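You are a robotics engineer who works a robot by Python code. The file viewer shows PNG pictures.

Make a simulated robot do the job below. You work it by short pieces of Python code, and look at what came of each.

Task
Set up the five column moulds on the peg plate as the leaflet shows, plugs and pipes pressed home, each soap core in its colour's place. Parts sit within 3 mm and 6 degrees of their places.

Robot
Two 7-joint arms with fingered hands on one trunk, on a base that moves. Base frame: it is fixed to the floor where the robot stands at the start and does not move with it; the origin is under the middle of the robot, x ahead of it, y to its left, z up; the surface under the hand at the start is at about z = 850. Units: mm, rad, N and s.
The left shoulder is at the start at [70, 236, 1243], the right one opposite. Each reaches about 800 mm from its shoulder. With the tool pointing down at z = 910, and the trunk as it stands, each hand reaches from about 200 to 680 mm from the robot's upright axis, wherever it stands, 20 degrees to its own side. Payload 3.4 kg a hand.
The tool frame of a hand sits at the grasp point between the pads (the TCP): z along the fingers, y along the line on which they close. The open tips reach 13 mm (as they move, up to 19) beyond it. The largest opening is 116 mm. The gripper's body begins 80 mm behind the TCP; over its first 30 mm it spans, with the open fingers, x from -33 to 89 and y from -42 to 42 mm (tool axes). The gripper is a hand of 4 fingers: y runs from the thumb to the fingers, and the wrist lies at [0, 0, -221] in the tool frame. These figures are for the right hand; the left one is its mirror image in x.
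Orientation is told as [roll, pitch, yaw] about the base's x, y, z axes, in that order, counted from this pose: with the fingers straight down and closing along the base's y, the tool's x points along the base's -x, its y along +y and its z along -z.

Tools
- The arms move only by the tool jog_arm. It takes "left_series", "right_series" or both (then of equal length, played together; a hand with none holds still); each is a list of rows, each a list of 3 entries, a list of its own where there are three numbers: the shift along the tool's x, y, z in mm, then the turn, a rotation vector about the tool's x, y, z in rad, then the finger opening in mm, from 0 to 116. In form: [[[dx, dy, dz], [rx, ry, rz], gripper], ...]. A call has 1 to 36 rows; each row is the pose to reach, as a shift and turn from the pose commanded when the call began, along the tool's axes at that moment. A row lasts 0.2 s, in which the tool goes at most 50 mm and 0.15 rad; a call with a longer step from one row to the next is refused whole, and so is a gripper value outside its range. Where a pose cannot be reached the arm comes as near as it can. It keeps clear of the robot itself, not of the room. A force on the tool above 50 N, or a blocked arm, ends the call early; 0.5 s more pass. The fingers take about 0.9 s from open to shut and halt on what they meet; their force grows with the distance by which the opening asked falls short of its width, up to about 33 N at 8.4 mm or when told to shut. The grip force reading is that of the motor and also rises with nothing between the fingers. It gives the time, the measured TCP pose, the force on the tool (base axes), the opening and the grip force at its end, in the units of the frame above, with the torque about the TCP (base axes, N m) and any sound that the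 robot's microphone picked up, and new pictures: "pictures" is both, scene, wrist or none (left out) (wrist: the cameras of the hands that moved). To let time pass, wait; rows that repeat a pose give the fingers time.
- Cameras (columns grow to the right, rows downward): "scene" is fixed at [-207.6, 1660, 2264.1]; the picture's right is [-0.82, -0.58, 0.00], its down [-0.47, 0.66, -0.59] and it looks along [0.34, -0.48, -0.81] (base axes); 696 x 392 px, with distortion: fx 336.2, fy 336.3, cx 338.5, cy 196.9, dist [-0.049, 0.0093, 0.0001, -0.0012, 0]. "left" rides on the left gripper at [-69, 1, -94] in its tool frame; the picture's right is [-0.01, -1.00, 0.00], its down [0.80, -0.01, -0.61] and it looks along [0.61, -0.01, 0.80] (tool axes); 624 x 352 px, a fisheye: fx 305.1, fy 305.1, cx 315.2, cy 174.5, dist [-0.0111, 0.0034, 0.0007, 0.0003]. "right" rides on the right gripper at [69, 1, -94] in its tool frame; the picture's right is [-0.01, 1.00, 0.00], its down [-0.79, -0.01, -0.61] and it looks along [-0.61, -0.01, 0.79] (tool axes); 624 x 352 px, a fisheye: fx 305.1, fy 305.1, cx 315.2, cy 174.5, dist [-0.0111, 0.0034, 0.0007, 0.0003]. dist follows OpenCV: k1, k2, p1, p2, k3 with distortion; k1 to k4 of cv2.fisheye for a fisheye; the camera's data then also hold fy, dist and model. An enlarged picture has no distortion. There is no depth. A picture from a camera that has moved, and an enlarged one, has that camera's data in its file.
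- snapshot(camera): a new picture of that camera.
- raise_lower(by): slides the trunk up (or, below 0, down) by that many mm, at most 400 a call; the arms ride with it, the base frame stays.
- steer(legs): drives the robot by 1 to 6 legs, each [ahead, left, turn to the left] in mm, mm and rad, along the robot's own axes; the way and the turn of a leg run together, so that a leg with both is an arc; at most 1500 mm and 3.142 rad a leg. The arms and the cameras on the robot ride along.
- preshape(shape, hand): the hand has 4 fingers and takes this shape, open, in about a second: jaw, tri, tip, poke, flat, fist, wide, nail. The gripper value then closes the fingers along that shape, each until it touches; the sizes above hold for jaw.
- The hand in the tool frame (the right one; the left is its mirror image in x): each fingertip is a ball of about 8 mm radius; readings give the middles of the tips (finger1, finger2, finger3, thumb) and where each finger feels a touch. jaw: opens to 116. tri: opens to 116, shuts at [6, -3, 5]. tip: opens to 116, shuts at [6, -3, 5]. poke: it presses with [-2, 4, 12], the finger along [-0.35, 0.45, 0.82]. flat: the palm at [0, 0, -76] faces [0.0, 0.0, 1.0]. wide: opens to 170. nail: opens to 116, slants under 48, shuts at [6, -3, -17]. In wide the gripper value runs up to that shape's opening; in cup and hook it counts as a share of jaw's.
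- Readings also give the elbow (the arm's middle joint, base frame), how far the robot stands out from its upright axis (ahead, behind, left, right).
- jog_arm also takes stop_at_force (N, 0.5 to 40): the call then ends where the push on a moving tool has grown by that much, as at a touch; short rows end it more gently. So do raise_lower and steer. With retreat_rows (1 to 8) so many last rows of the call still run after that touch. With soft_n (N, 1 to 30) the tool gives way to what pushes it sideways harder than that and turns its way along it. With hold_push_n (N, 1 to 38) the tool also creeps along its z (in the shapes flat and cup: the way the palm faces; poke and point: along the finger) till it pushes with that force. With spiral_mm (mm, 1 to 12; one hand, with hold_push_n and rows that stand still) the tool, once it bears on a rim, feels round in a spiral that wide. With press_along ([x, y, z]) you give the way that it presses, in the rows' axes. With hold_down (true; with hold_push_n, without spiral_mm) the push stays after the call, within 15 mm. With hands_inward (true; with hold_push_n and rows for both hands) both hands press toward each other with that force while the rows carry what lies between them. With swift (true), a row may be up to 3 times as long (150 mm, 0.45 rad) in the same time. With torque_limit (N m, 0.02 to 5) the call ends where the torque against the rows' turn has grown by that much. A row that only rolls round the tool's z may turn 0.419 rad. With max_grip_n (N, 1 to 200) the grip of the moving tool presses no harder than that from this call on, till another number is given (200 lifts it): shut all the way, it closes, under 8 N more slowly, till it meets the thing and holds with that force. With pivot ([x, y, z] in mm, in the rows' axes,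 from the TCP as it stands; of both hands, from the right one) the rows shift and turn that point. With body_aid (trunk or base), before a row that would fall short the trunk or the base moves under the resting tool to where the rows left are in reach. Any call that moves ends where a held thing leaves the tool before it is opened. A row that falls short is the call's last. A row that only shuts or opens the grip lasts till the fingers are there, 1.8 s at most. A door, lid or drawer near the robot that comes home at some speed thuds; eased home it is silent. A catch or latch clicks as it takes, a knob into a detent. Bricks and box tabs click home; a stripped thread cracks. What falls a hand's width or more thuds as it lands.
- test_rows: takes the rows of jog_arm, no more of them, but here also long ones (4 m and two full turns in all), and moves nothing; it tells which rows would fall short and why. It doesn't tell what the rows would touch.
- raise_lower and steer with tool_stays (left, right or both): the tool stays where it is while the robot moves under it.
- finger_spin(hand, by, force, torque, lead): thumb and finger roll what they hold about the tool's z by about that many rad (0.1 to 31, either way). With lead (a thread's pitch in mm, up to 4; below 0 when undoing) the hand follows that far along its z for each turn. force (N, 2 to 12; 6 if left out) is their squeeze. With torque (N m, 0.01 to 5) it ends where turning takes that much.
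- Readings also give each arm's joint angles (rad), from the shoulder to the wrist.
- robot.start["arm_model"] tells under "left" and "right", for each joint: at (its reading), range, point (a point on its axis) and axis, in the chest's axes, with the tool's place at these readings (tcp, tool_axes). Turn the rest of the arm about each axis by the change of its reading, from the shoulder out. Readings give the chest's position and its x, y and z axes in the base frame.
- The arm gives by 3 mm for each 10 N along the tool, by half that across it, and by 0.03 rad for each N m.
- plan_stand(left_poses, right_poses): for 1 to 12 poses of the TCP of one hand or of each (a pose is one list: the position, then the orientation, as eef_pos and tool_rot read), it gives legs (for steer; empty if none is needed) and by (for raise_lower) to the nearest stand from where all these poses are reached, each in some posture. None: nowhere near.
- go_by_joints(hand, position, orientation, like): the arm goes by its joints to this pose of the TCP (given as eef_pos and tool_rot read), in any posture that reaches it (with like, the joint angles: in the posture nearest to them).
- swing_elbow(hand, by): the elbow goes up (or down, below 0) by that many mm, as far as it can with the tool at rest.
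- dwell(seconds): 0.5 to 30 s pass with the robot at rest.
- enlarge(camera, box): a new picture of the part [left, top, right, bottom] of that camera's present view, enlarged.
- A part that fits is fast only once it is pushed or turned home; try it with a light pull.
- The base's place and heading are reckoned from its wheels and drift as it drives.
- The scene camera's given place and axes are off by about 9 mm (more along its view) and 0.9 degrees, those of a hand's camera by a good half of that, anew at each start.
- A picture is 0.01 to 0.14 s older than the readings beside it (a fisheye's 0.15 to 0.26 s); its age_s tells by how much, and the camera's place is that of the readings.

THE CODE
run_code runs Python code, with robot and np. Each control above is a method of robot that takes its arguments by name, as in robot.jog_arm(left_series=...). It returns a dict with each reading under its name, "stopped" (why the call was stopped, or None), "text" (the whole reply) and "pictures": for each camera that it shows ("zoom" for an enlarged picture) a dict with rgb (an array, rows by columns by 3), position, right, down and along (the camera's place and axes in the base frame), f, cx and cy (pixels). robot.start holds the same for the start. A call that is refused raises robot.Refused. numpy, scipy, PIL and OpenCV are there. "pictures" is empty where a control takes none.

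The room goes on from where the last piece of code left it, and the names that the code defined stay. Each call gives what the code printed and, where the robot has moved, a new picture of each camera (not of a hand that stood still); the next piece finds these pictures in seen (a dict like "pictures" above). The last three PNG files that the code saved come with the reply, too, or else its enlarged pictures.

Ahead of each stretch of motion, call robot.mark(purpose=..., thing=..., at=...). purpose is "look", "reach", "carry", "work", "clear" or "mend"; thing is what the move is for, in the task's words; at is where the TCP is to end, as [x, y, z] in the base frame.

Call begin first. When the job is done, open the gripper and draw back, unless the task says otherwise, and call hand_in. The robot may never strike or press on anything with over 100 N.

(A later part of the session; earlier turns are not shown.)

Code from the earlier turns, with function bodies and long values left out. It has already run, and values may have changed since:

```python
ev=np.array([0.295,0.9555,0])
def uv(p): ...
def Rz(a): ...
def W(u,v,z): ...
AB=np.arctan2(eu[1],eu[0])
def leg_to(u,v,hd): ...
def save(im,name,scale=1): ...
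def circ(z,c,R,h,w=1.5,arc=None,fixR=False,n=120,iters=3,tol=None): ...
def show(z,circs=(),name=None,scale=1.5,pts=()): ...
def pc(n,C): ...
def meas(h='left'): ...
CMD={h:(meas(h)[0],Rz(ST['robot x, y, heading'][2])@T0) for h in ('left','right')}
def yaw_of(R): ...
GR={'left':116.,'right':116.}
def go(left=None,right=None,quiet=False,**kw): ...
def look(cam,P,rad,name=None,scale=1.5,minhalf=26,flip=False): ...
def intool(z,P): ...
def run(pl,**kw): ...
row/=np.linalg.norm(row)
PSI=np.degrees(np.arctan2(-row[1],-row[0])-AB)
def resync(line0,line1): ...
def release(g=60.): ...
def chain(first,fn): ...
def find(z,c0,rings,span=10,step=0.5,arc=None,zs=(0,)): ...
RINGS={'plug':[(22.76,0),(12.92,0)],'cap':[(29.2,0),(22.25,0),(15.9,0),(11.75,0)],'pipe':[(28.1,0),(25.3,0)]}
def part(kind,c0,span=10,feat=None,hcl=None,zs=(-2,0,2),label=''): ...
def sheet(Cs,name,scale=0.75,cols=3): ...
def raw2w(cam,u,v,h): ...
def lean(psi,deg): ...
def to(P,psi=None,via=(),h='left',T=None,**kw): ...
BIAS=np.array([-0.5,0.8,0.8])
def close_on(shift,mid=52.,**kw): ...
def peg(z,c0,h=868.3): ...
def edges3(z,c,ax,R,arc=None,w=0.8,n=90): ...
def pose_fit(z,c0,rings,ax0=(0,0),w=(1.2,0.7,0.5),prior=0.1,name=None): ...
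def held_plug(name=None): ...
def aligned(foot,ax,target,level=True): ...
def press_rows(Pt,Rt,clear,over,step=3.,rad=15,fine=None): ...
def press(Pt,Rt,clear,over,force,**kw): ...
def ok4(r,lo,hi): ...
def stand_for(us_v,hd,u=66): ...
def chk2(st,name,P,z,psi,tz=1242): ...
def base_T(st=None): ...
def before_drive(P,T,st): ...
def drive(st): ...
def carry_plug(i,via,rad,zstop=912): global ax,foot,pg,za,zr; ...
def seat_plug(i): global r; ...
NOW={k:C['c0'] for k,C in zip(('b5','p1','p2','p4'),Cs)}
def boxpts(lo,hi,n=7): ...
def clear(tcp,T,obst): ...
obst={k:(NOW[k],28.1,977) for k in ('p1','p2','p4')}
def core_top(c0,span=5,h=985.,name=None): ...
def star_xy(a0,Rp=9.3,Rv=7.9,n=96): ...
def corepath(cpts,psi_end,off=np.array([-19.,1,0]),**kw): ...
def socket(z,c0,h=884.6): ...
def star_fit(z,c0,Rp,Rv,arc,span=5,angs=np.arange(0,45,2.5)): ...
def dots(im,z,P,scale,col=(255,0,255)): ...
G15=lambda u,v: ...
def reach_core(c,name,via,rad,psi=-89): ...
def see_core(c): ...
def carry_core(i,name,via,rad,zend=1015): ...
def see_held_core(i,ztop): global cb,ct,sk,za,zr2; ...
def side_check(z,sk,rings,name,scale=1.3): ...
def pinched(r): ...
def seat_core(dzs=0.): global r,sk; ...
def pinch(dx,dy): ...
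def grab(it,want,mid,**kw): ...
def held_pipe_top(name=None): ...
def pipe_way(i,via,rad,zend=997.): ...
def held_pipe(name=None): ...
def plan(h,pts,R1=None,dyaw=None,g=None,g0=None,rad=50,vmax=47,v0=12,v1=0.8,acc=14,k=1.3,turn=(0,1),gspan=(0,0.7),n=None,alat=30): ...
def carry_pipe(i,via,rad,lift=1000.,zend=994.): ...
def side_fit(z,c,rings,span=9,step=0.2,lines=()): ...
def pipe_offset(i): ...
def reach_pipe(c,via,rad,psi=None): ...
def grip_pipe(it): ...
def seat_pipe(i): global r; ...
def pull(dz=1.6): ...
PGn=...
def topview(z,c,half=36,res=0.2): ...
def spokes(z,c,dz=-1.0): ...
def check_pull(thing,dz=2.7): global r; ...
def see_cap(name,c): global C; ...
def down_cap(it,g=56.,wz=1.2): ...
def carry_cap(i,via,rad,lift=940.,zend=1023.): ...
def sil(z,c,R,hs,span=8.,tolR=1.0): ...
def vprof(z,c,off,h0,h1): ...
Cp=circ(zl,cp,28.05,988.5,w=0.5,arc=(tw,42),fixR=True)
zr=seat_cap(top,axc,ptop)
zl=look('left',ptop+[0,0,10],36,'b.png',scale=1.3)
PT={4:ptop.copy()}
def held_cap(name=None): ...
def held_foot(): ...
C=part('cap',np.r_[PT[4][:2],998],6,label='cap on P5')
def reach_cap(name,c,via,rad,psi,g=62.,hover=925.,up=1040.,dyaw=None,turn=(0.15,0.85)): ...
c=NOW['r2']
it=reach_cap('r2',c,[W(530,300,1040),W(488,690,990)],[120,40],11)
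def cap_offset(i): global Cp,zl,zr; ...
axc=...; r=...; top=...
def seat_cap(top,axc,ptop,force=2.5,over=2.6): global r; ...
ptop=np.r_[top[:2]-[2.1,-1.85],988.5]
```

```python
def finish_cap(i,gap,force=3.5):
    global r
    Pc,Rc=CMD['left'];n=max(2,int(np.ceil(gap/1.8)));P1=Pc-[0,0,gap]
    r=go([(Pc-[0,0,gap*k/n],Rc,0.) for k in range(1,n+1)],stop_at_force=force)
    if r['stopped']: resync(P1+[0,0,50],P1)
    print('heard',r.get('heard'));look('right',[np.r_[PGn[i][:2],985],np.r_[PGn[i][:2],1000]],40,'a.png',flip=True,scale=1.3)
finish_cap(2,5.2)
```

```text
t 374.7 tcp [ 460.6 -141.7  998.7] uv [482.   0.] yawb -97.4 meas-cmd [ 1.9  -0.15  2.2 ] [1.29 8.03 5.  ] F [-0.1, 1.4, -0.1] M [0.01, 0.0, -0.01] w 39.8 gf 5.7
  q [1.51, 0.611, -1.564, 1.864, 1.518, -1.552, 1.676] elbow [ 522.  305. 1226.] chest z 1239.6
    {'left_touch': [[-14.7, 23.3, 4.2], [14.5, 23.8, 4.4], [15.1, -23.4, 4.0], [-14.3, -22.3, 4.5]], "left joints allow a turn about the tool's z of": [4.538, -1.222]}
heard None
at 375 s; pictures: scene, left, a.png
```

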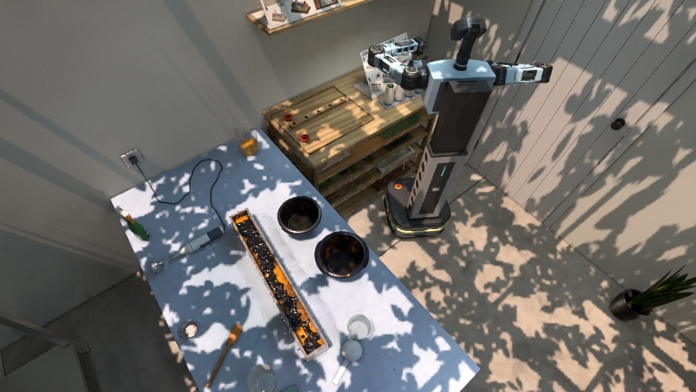

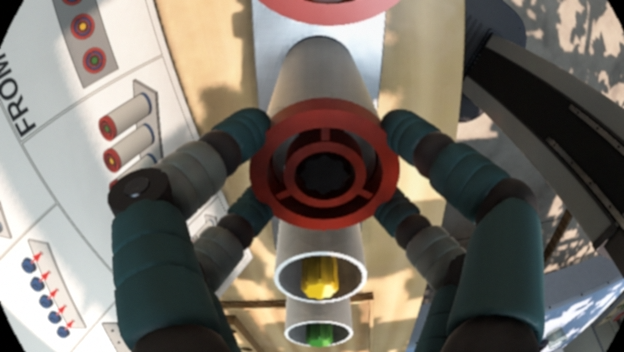

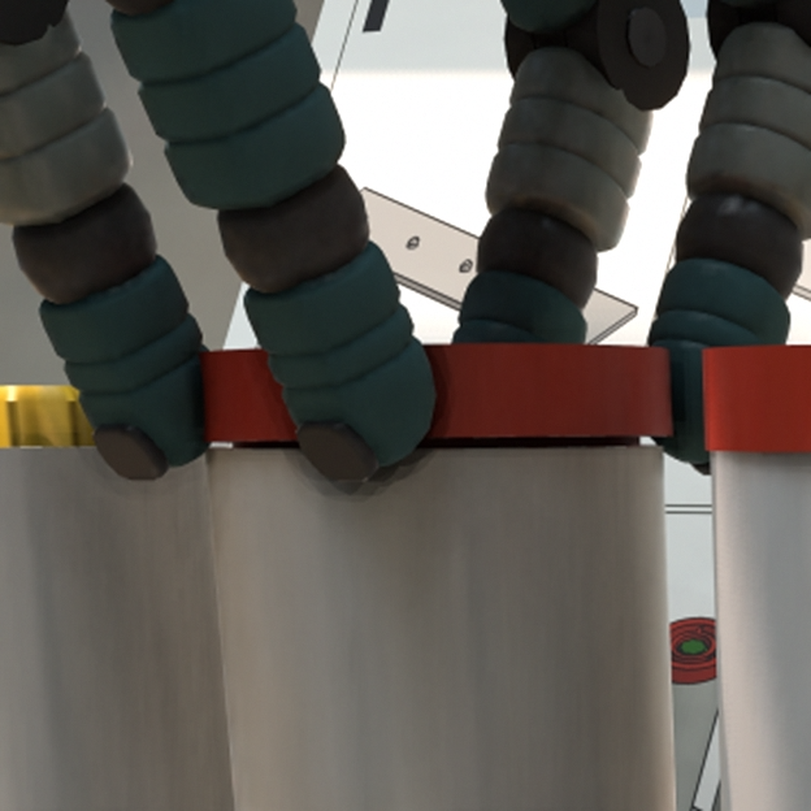

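```python
Pc,Rc=CMD['left'];P1=Pc+[0,0.2,-0.9]
robot.mark(purpose='clear',thing='red cap',at=(P1+BIAS+[0,0,48]).tolist())
pl=chain([(P1,Rc,0.),(P1,Rc,72.)],lambda:plan('left',[P1+[0,0,48]],v0=10,v1=6))
r=run(pl);print('heard',r.get('heard'))
look('right',[np.r_[PGn[2][:2],985],np.r_[PGn[4][:2],1000]],40,'a.png',flip=True,scale=1.6)
print(obst)
NOW['r5']=np.array([946.8,518.4,874.])
for st in (stand_for(530,-45),stand_for(545,-45),stand_for(540,-40)):
    print(st,leg_to(*st))
    chk2(st,'r3',NOW['r3'],875,-107);chk2(st,'r5',NOW['r5'],875,-170);chk2(st,'P2',PGn[1],998,-90);chk2(st,'P1',PGn[0],998,-90)
```

```text
t 377.1 tcp [ 460.9 -142.  1044.8] uv [482.   0.] yawb -97.4 meas-cmd [ 2.2  -0.65  1.2 ] [1.29 8.03 5.  ] F [0.5, -0.3, 0.3] M [0.01, 0.01, 0.03] w 72.2 gf 0.1
  q [1.574, 0.611, -1.492, 1.864, 1.6, -1.639, 1.677] elbow [ 523.  305. 1244.] chest z 1239.6
    {"left joints allow a turn about the tool's z of": [4.538, -1.222]}
heard None
{'p1': (array([696.69, 188.63, 977.  ]), 28.1, 977), 'p2': (array([629.66, 311.96, 977.  ]), 28.1, 977), 'p4': (array([747.47, 382.19, 977.  ]), 28.1, 977), 'y1': (array([805.18, 272.48, 984.85]), 11.1, 985), 'y2': (array([779.82, 183.42, 875.5 ]), 11.1, 985)}
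(66, np.float64(413.3273811042196), -45) [-166.0634081243948, 205.2661508379487, -0.23585287162895785]
r3 dist 368  full 395  az 90  upper arm 137
r5 dist 529  full 548  az 73  upper arm 92
P2 dist 495  full 495  az -20  upper arm 11
P1 dist 425  full 426  az -14  upper arm 29
(66, np.float64(428.3273811042196), -45) [-175.37002247892542, 217.07436923253132, -0.23585287162895785]
r3 dist 357  full 386  az 89  upper arm 137
r5 dist 522  full 542  az 71  upper arm 92
P2 dist 508  full 509  az -21  upper arm 8
P1 dist 438  full 439  az -15  upper arm 26
(66, np.float64(404.85143171166544), -40) [-151.77654496298499, 205.13180784916054, -0.14858640902924147]
r3 dist 368  full 396  az 83  upper arm 130
r5 dist 534  full 554  az 66  upper arm 83
P2 dist 508  full 509  az -24  upper arm 4
P1 dist 440  full 440  az -18  upper arm 22
at 377 s; pictures: scene, left, a.png
```

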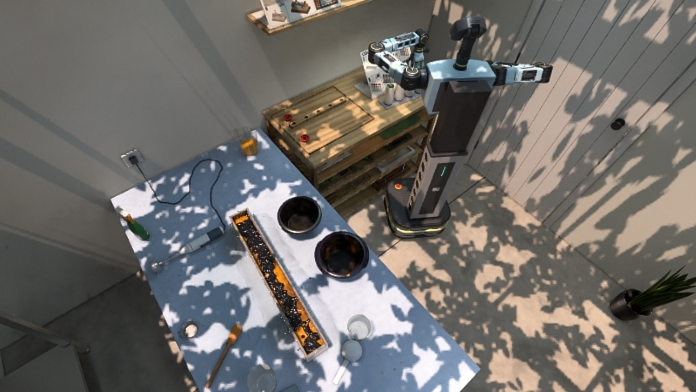

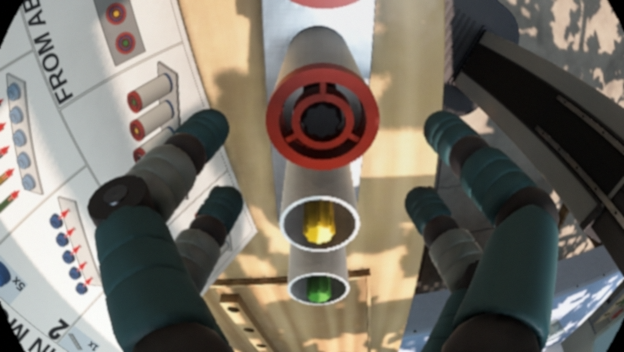

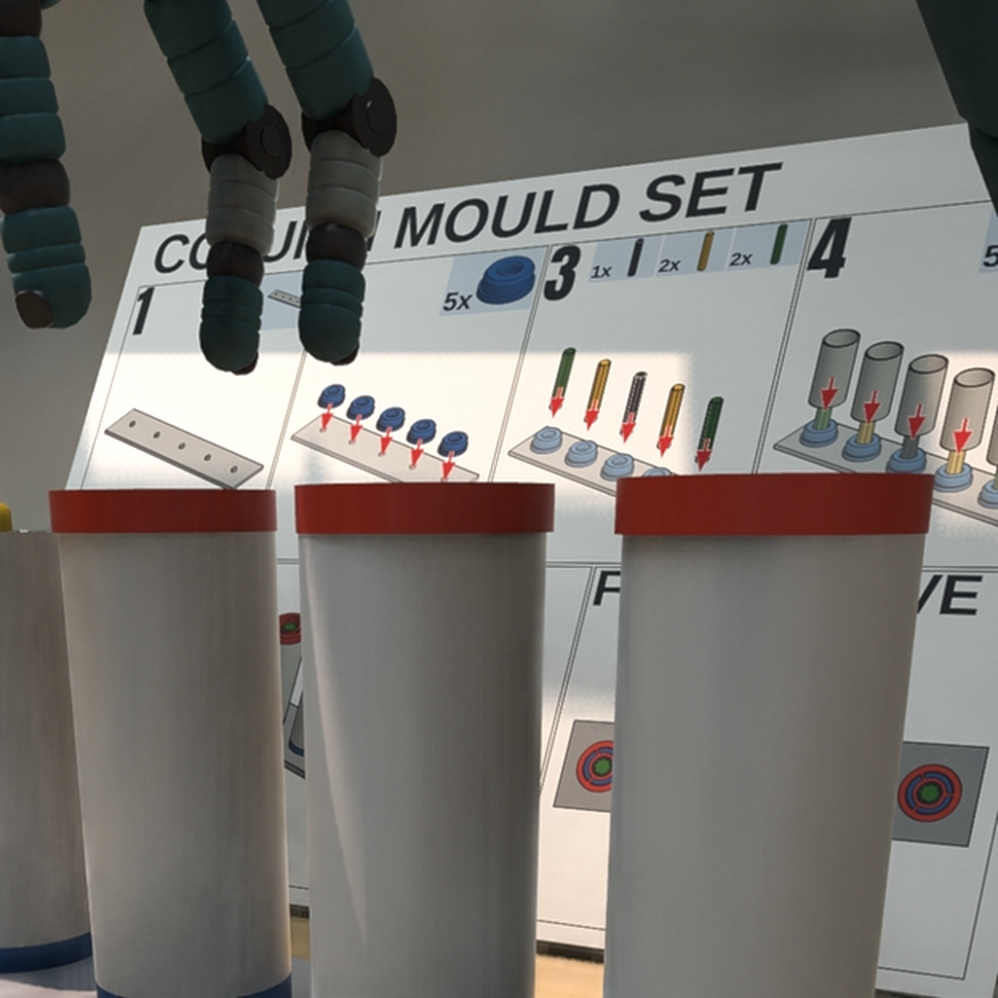

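```python
stA=stand_for(540,-43)
chk2(stA,'r3',NOW['r3'],875,-107);chk2(stA,'r5',NOW['r5'],875,-170);chk2(stA,'P2',PGn[1],998,-90)
pre={}
for i in (0,1):
    Cq=part('pipe',np.r_[PGn[i][:2],988.5],6,label='P%d before'%(i+1));pre[i]=Cq['c0']
robot.mark(purpose='reach',thing='red cap',at=np.r_[NOW['r5'][:2],875].tolist())
r=drive(stA);print('heard',r.get('heard'),r['stopped'])
CMD['left']=(meas()[0]-BIAS,CMD['left'][1])
post={}
for i in (0,1):
    Cq=part('pipe',np.r_[PGn[i][:2],988.5],9,label='P%d after'%(i+1));post[i]=Cq['c0'];print('shift',post[i]-pre[i])
```

```text
r3 dist 364  full 392  az 87  upper arm 134
r5 dist 528  full 548  az 69  upper arm 89
P2 dist 505  full 506  az -22  upper arm 7
P1 before at given height [533.34  14.62 988.5 ] uv [505.3 171.3] | by radius [532.44  12.55 989.88] rms 0.04 frac 0.99
P2 before at given height [497.61 -63.49 988.5 ] uv [494.2  86.1] | by radius [497.05 -64.82 989.87] rms 0.04 frac 0.98
base [ 67.79 421.45   0.  ] -43.28955644931488
t 379.4 tcp [ 480.4   51.5 1045.3] uv [444. 191.] yawb -108.8 meas-cmd [ 4.49 -1.41  1.7 ] [-1.32  6.97 12.  ] F [0.9, -0.4, -0.3] M [0.01, 0.01, 0.04] w 72.2 gf 0.0
  q [1.574, 0.611, -1.492, 1.864, 1.6, -1.641, 1.677] elbow [ 545.  479. 1242.] chest z 1239.5
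heard None None
P1 after at given height [533.76  18.24 988.5 ] uv [504.6 174.9] | by radius [533.61  18.19 988.74] rms 0.06 frac 0.84
shift [0.42 3.62 0.  ]
P2 after at given height [498.64 -59.62 988.5 ] uv [494.   90.1] | by radius [498.36 -59.36 989.23] rms 0.03 frac 0.66
shift [1.02 3.87 0.  ]
at 379 s; pictures: scene, right, left, 506_zoom.png, 508_zoom.png, 509_zoom.png
```

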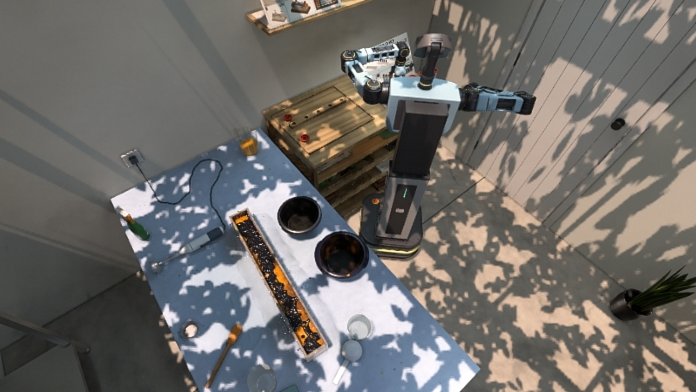

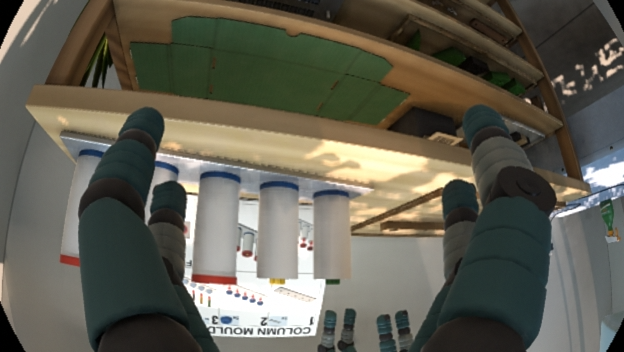

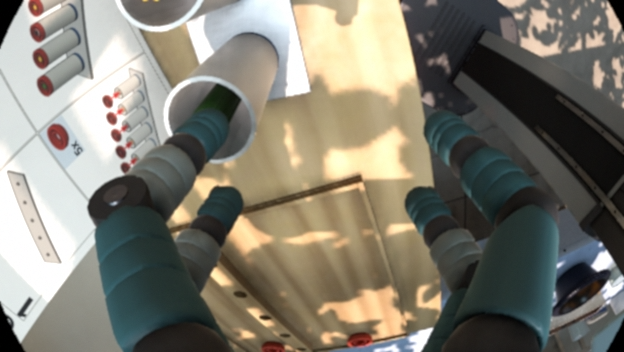

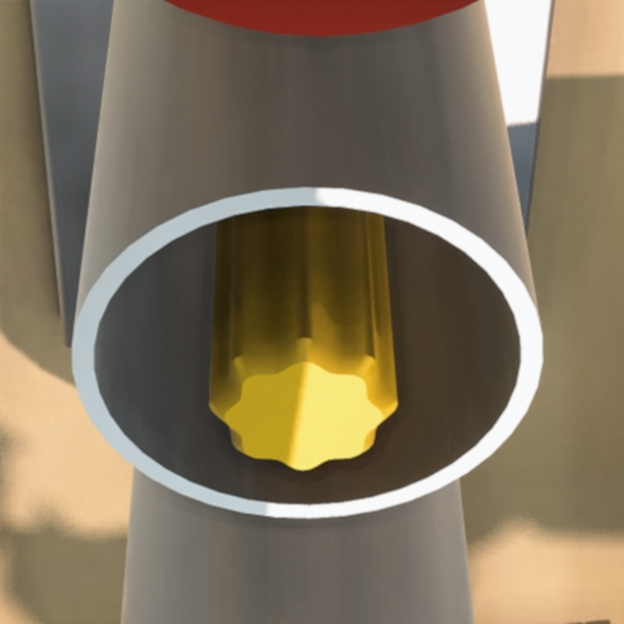

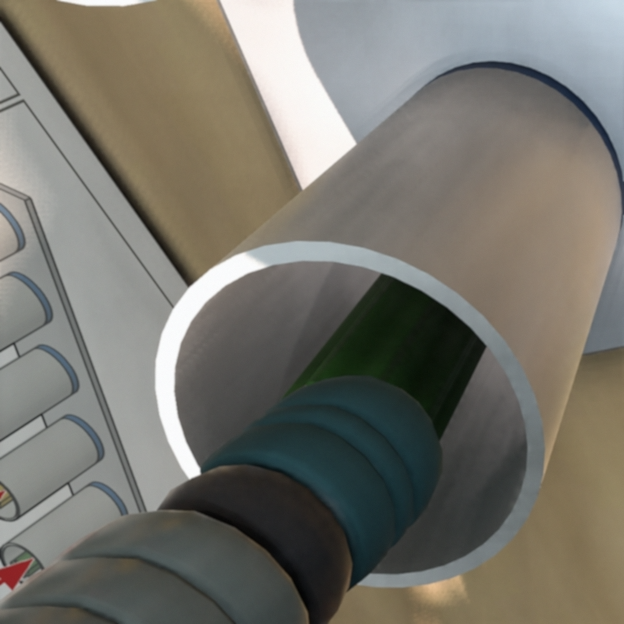

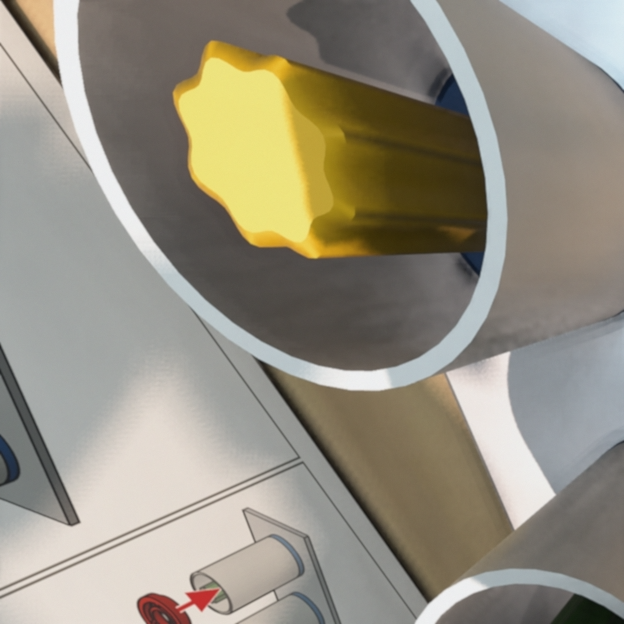

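```python
sh=np.array([3.0,7.5,0]);PGn[0][:2]=[533.6,18.2];PGn[1][:2]=[498.2,-59.4]
for i in (2,3,4): PGn[i][:2]=PGn[1][:2]+(i-1)*(PGn[1][:2]-PGn[0][:2])*84.9/np.linalg.norm(PGn[1][:2]-PGn[0][:2])
for k in('r3','r5'): NOW[k]=NOW[k]+sh*[0.7,0.8,0]
c=NOW['r5'];tgt=np.r_[c[:2],925.]
pl=to(tgt,psi=-170,via=[W(600,460,1045),tgt+np.array([0,0,75])-12*np.r_[ev[:2],0]],rad=[120,45],turn=(0.1,0.85),v0=10,g=62.,gspan=(0.3,0.9))
print(np.array([uv(p[0]) for p in pl]).round(0).tolist())
robot.mark(purpose='reach',thing='red cap',at=np.r_[c[:2],875].tolist());r=run(pl)
if r is not None:
    print('heard',r.get('heard'));it=see_cap('r5',c)
    zz=look('left',np.r_[C['cR'][:2],870],70)
    R_=meas()[1];tips=[C['cR']*[1,1,0]+[0,0,873]+(R_@np.array([sx*19,sy*39,0]))*[1,1,0] for sx in(-1,1) for sy in(-1,1)]
    im=show(zz,[(t,8) for t in tips],'b.png',1.4)
```

```text
[[453.0, 204.0, 1044.0], [467.0, 230.0, 1044.0], [488.0, 266.0, 1044.0], [511.0, 305.0, 1044.0], [534.0, 344.0, 1044.0], [557.0, 384.0, 1044.0], [579.0, 423.0, 1043.0], [601.0, 463.0, 1040.0], [622.0, 503.0, 1036.0], [642.0, 544.0, 1032.0], [662.0, 584.0, 1026.0], [682.0, 625.0, 1020.0], [702.0, 665.0, 1014.0], [722.0, 705.0, 1008.0], [741.0, 745.0, 1000.0], [751.0, 769.0, 975.0], [753.0, 777.0, 947.0], [753.0, 779.0, 931.0], [753.0, 780.0, 926.0], [753.0, 780.0, 924.0]]
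t 384.8 tcp [940.4 529.9 921.9] uv [742. 784.] yawb 190.6 meas-cmd [-9.   6.3 -2.3] [-0.5   4.34 12.33] F [1.1, -0.3, 0.3] M [-0.01, 0.02, 0.0] w 62.4 gf 0.1
  q [1.356, 1.733, -1.772, 1.035, 1.826, -1.243, -1.381] elbow [ 454.  757. 1238.] chest z 1238.4
    {"left joints allow a turn about the tool's z of": [1.571, -4.363]}
heard None
r5 at given height [947.87 522.47 874.  ] uv [751.6 778.8] | by radius [948.35 522.4  873.12] rms 0.04 frac 0.98
centre [948.43 522.37 872.98] tilt deg [-0.06 -0.09] inliers 1.00
in tool [ 8.08  7.07 48.23] [ 8.16  7.09 48.38] spoke (94, 3.7)
at 385 s; pictures: scene, left, a.png, b.png
```

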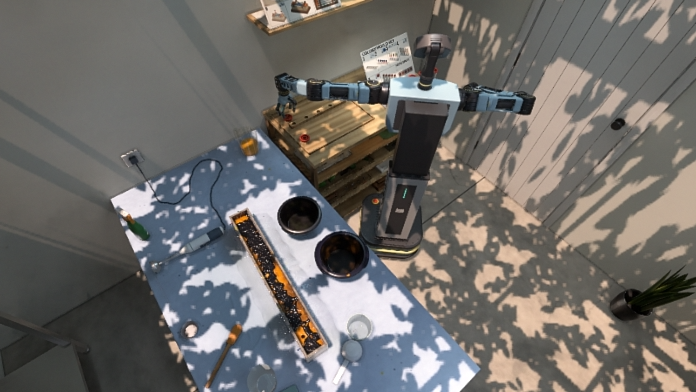

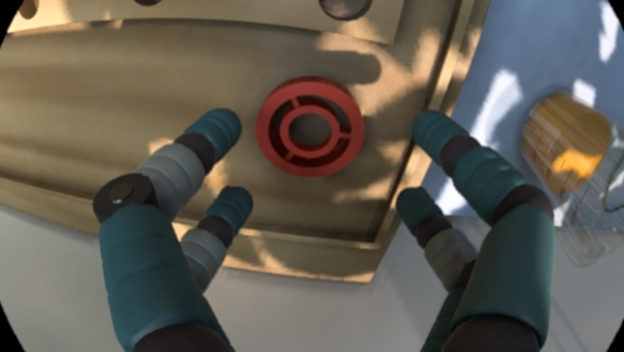

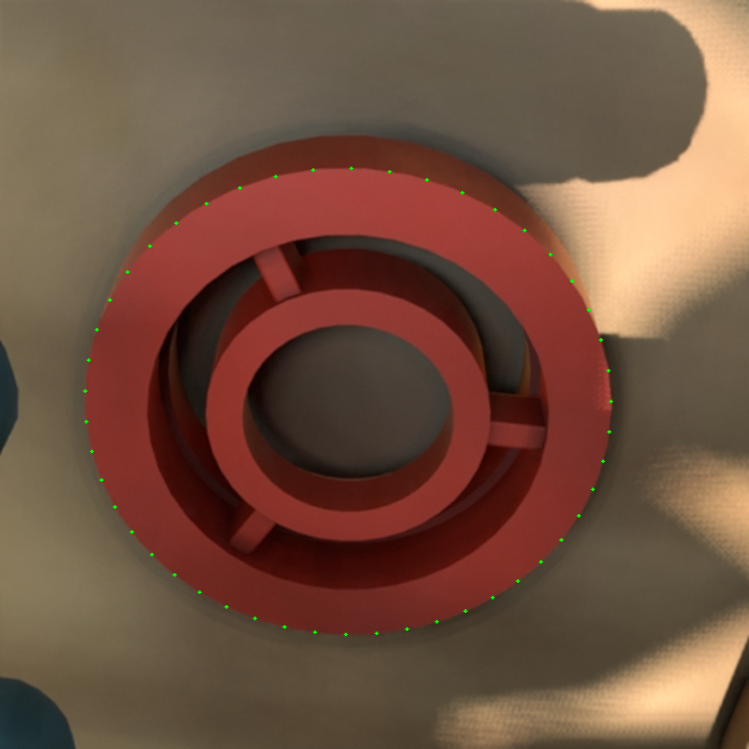

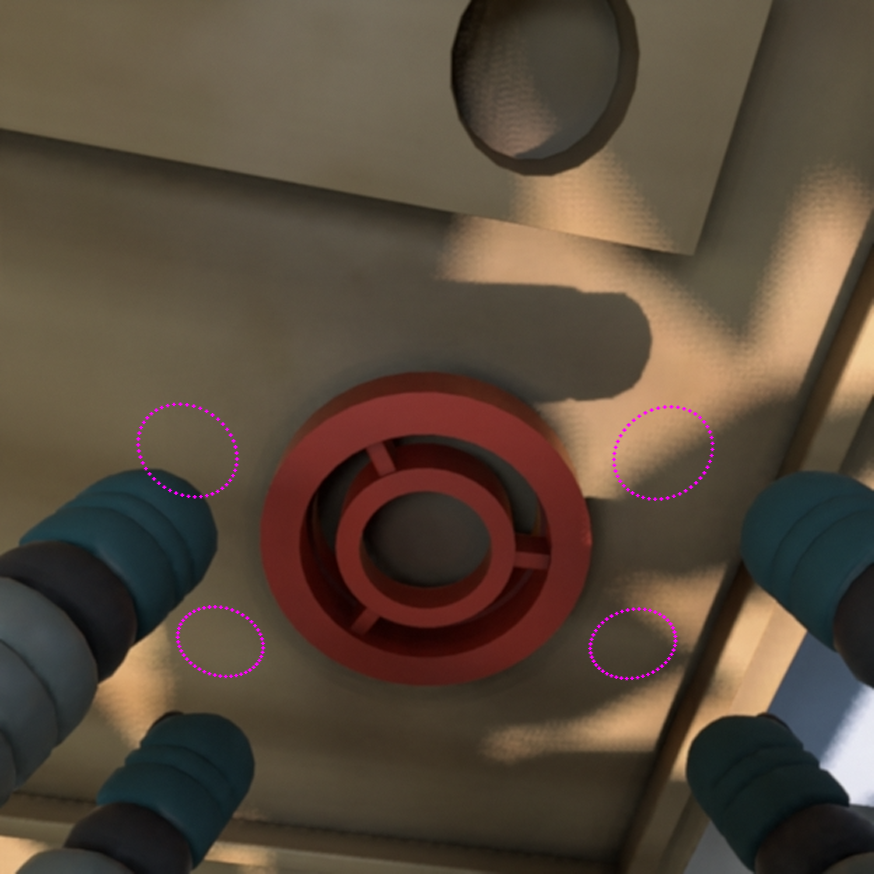

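```python
def carry_cap(i,via,rad,lift=940.,zend=1021.,psi=None):
    P=CMD['left'][0]+BIAS;psi=PSI if psi is None else psi
    pl=to(np.r_[PGn[i][:2],zend],psi=psi,via=[np.r_[P[:2],lift]]+via+[np.r_[PGn[i][:2],1042]+25*np.r_[row[:2],0]],rad=[25]+rad+[20],turn=(0.08,0.75),v0=6,vmax=46,acc=12,alat=22)
    print(len(pl));print(np.array([uv(p[0]) for p in pl]).round(0).tolist())
    robot.mark(purpose='carry',thing='red cap',at=np.r_[PGn[i][:2],998].tolist())
    return run(pl)
robot.mark(purpose='reach',thing='red cap',at=np.r_[C['cR'][:2],875].tolist())
r=grab(it,[-0.5,0.4,-0.3],56,max_grip_n=6)
top,axc=held_cap()
print(np.degrees(yaw_of(meas()[1])-AB))
if ok4(r,37,44) and all(t is not None for t in r['left_touch']):
    rel=(94-120-120)-(-169.4);print('spoke vs camera',rel)
    r=carry_cap(1,[W(585,400,1042)],[110],lift=940.,psi=PSI-rel)
    if r is not None: top,axc,ptop,e1=cap_offset(1)
```

```text
t 387.4 tcp [948.9 522.3 872.7] uv [753. 779.] yawb 190.6 meas-cmd [-8.16  6.5  -2.99] [-0.5   4.34 12.33] F [0.2, 0.1, 0.0] M [0.02, -0.01, 0.03] w 42.3 gf 5.9
  q [1.265, 1.583, -1.911, 0.873, 2.03, -1.1, -1.463] elbow [ 481.  734. 1223.] chest z 1238.4
    {'left_touch': [[-14.9, 24.6, 4.0], [16.3, 23.6, 5.2], [13.7, -25.5, 4.1], [-17.4, -23.2, 3.5]], "left joints allow a turn about the tool's z of": [1.396, -4.363]}
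centre [947.99 522.23 874.67] tilt deg [ 0.85 -0.01] inliers 0.98
cap in tool [-0.95  0.12 -1.91]
190.59181552308718
spoke vs camera 23.400000000000006
23
[[762.0, 775.0, 887.0], [762.0, 775.0, 911.0], [759.0, 769.0, 936.0], [748.0, 746.0, 947.0], [732.0, 711.0, 957.0], [713.0, 671.0, 968.0], [694.0, 631.0, 978.0], [676.0, 591.0, 989.0], [657.0, 551.0, 1000.0], [638.0, 511.0, 1011.0], [620.0, 471.0, 1021.0], [602.0, 430.0, 1030.0], [585.0, 388.0, 1036.0], [570.0, 345.0, 1040.0], [556.0, 302.0, 1041.0], [542.0, 259.0, 1041.0], [529.0, 216.0, 1041.0], [515.0, 172.0, 1041.0], [504.0, 134.0, 1041.0], [497.0, 108.0, 1035.0], [495.0, 95.0, 1025.0], [494.0, 91.0, 1021.0], [494.0, 90.0, 1020.0]]
t 393.4 tcp [ 498.6  -59.8 1020.4] uv [494.  90.] yawb -120.4 meas-cmd [-0.1  0.4  0.2] [-4.64  8.84 12.41] F [0.0, 0.0, -0.3] M [0.03, -0.02, -0.01] w 41.8 gf 5.9
  q [1.564, 0.286, -1.541, 1.253, 1.56, -1.585, 1.189] elbow [ 510.  398. 1236.] chest z 1236.8
    {'left_touch': [[-15.9, 25.2, 5.4], [16.5, 22.7, 4.5], [13.8, -24.7, 4.9], [-16.4, -23.1, 3.3]], "left joints allow a turn about the tool's z of": [4.189, -1.745]}
centre [ 497.62  -60.16 1021.72] tilt deg [ 1.15 -0.01] inliers 0.95
cap in tool [-0.7   0.3  -1.78]
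pipe top (array([497.98, -62.03, 988.5 ]), 'R 28.05 rms 0.04 frac 1.00')
left: by the rim, cap-pipe [-0.35  1.86 33.22]
side: pipe 4.85 (R 28.15) spigot 3.25 (R 25.04) core 4.85 (R 10.40) e1 [-0.06 -1.    0.  ] pipe top [(np.float64(988.45), np.float32(22.1))] cap edges [(np.float64(1000.57), np.float32(4.9)), (np.float64(1002.42), np.float32(25.8)), (np.float64(1004.12), np.float32(12.3)), (np.float64(1007.67), np.float32(5.4)), (np.float64(1009.97), np.float32(3.5)), (np.float64(1012.42), np.float32(4.3)), (np.float64(1022.82), np.float32(3.1)), (np.float64(1025.32), np.float32(9.2))]
along e1: left -1.84 side -1.59
at 393 s; pictures: scene, left, a.png, b.png
```

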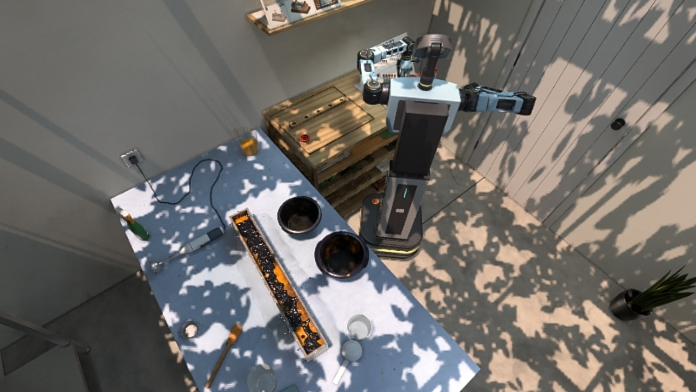

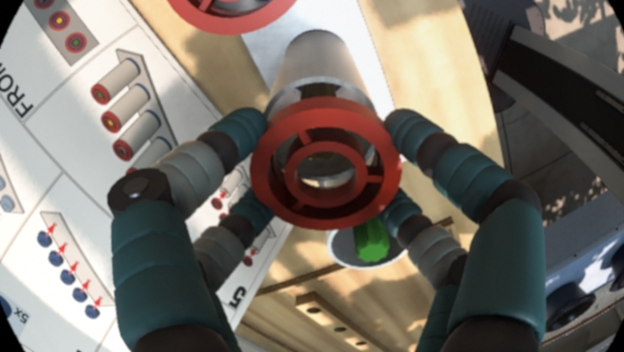

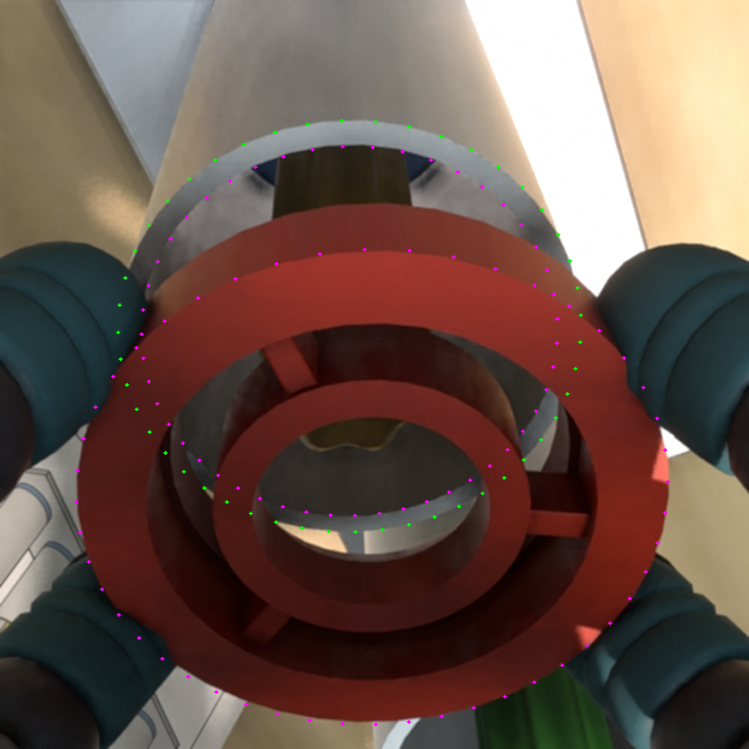

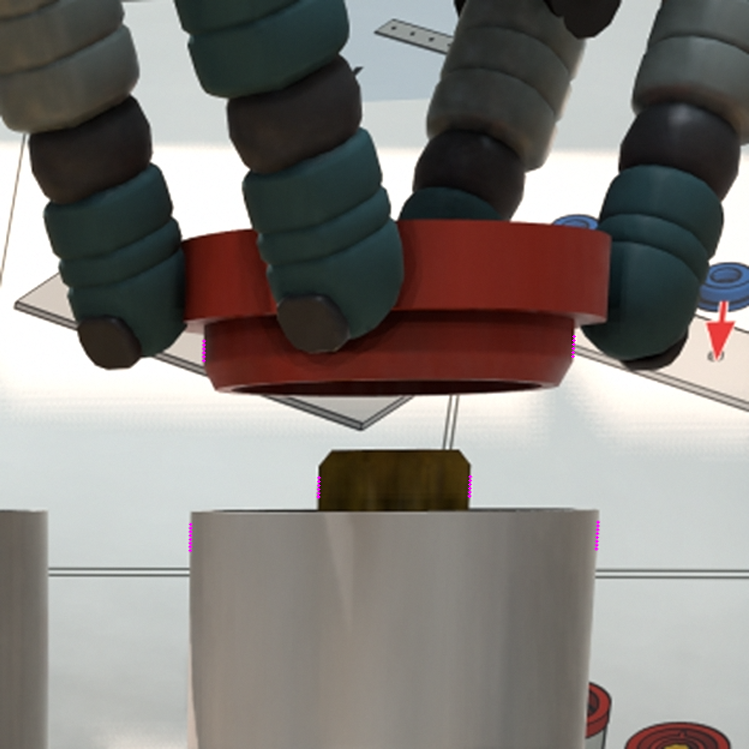

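```python
ptop=np.r_[top[:2]-[-0.72,1.68],987.9];PT[1]=ptop.copy()
seat_cap(top,axc,ptop,force=3.0,over=2.0)
```

```text
t 395.6 tcp [498.6 -62.5 997.6] uv [495.  87.] yawb -120.4 meas-cmd [-0.82 -0.62  2.72] [-4.04  6.68 12.42] F [-0.1, -0.3, 2.0] M [0.02, -0.02, 0.03] w 40.9 gf 6.2
  q [1.545, 0.278, -1.588, 1.236, 1.56, -1.531, 1.18] elbow [ 505.  396. 1230.] chest z 1236.3
    {'left_touch': [[-15.3, 24.6, 4.9], [16.0, 22.7, 4.3], [14.3, -24.1, 4.8], [-15.2, -23.3, 4.7]], "left joints allow a turn about the tool's z of": [4.014, -1.745]}
went 22.799999999999955 of 23.31825076362361 heard None
at 396 s; pictures: scene, left, a.png, b.png
```

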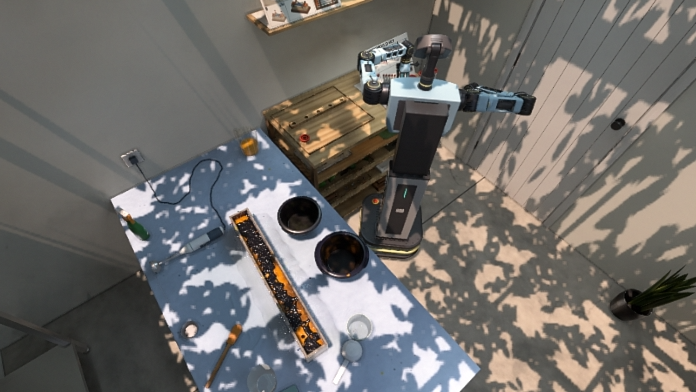

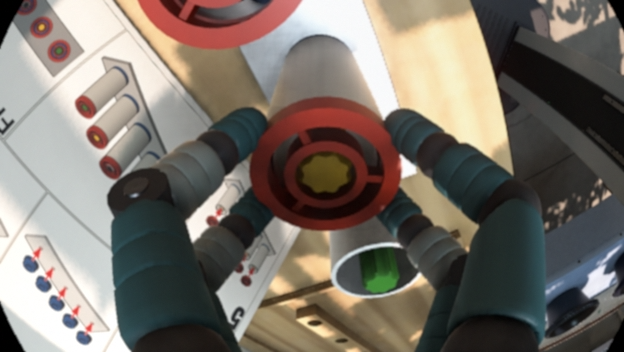

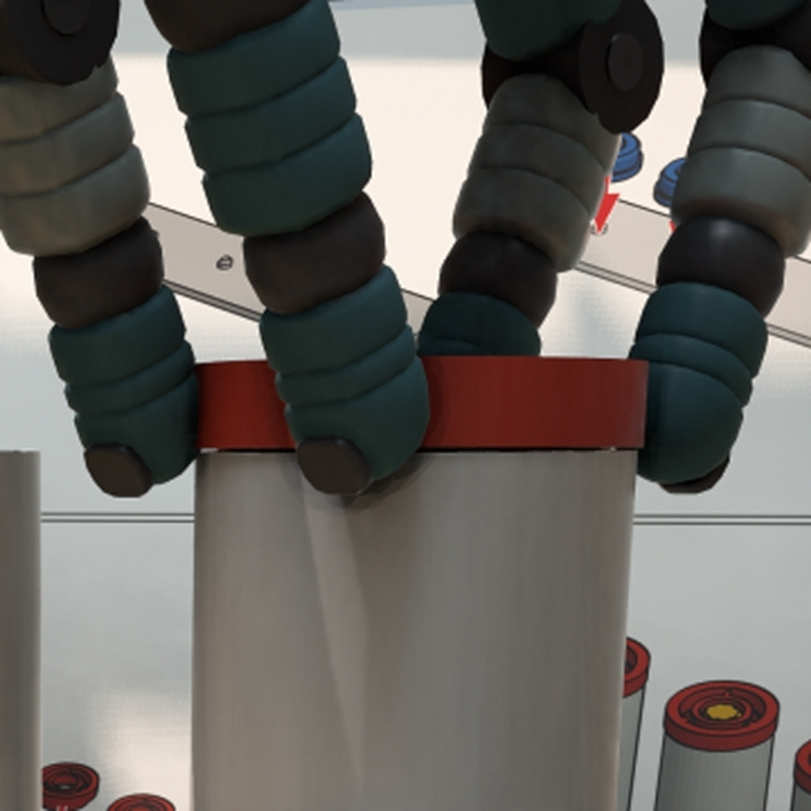

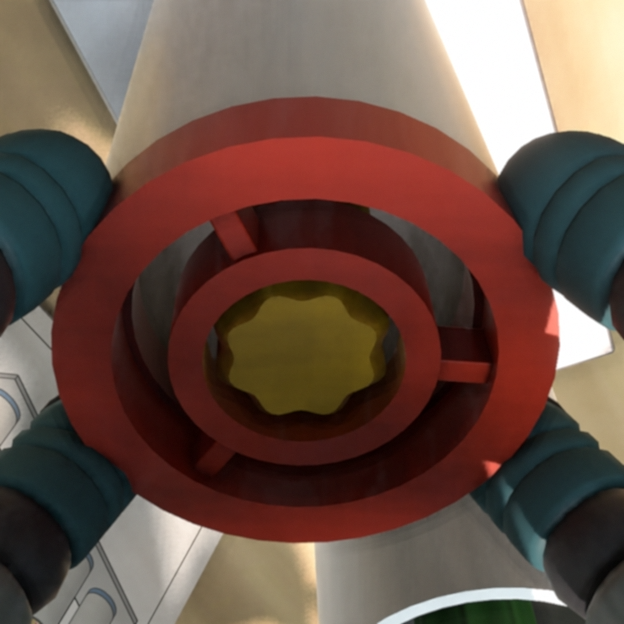

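```python
c=np.array([752.3,600.4,874.]);tgt=np.r_[c[:2],925.]+[8.5,-3.2,0];P=CMD['left'][0]+BIAS
pl=chain(release(68),lambda:to(tgt,psi=-107,via=[np.r_[P[:2],1046],W(560,500,1040),tgt+np.array([0,0,68])-14*np.r_[ev[:2],0]],rad=[18,120,42],turn=(0.15,0.85),v0=10,g=60.,gspan=(0.4,0.9)))
print(np.array([uv(p[0]) for p in pl]).round(0).tolist())
robot.mark(purpose='reach',thing='red cap',at=np.r_[c[:2],875].tolist());r=run(pl)
if r is not None:
    print('heard',r.get('heard'));it=see_cap('r3',c)
    zz=look('left',np.r_[C['cR'][:2],863],70)
    R_=meas()[1];tips=[C['cR']*[1,1,0]+[0,0,863]+(R_@np.array([sx*19,sy*38,0]))*[1,1,0] for sx in(-1,1) for sy in(-1,1)]
    im=show(zz,[(t,8) for t in tips],'b.png',1.4)
    look('right',[np.r_[PGn[0][:2],985],np.r_[PGn[2][:2],1000]],40,'c.png',flip=True,scale=1.4)
```

```text
[[495.0, 88.0, 995.0], [495.0, 88.0, 1012.0], [496.0, 90.0, 1037.0], [499.0, 111.0, 1045.0], [505.0, 147.0, 1044.0], [512.0, 193.0, 1044.0], [519.0, 239.0, 1043.0], [527.0, 284.0, 1042.0], [534.0, 330.0, 1042.0], [541.0, 376.0, 1041.0], [548.0, 422.0, 1040.0], [553.0, 468.0, 1037.0], [556.0, 514.0, 1033.0], [557.0, 560.0, 1028.0], [557.0, 606.0, 1021.0], [556.0, 652.0, 1014.0], [554.0, 698.0, 1006.0], [553.0, 744.0, 998.0], [552.0, 778.0, 977.0], [551.0, 789.0, 949.0], [551.0, 793.0, 932.0], [551.0, 794.0, 926.0], [551.0, 794.0, 924.0]]
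t 402.5 tcp [753.9 601.2 922.9] uv [543. 797.] yawb -106.4 meas-cmd [-7.4  4.8 -1.3] [-1.58  7.24 11.94] F [-0.3, 0.6, 1.0] M [0.01, -0.01, -0.02] w 59.8 gf 0.1
  q [1.464, 2.491, -1.859, 1.927, 1.534, -1.216, -0.106] elbow [ 261.  819. 1252.] chest z 1239.4
    {"left joints allow a turn about the tool's z of": [2.793, -3.142]}
heard None
r3 at given height [753.07 597.29 874.  ] uv [543.4 792.9] | by radius [753.07 597.27 874.03] rms 0.06 frac 0.93
centre [753.1  597.36 873.76] tilt deg [-0.19  0.  ] inliers 0.98
in tool [-3.18 -0.19 48.49] [-3.08 -0.22 48.76] spoke (97, 3.7)
at 402 s; pictures: scene, left, a.png, b.png, c.png
```

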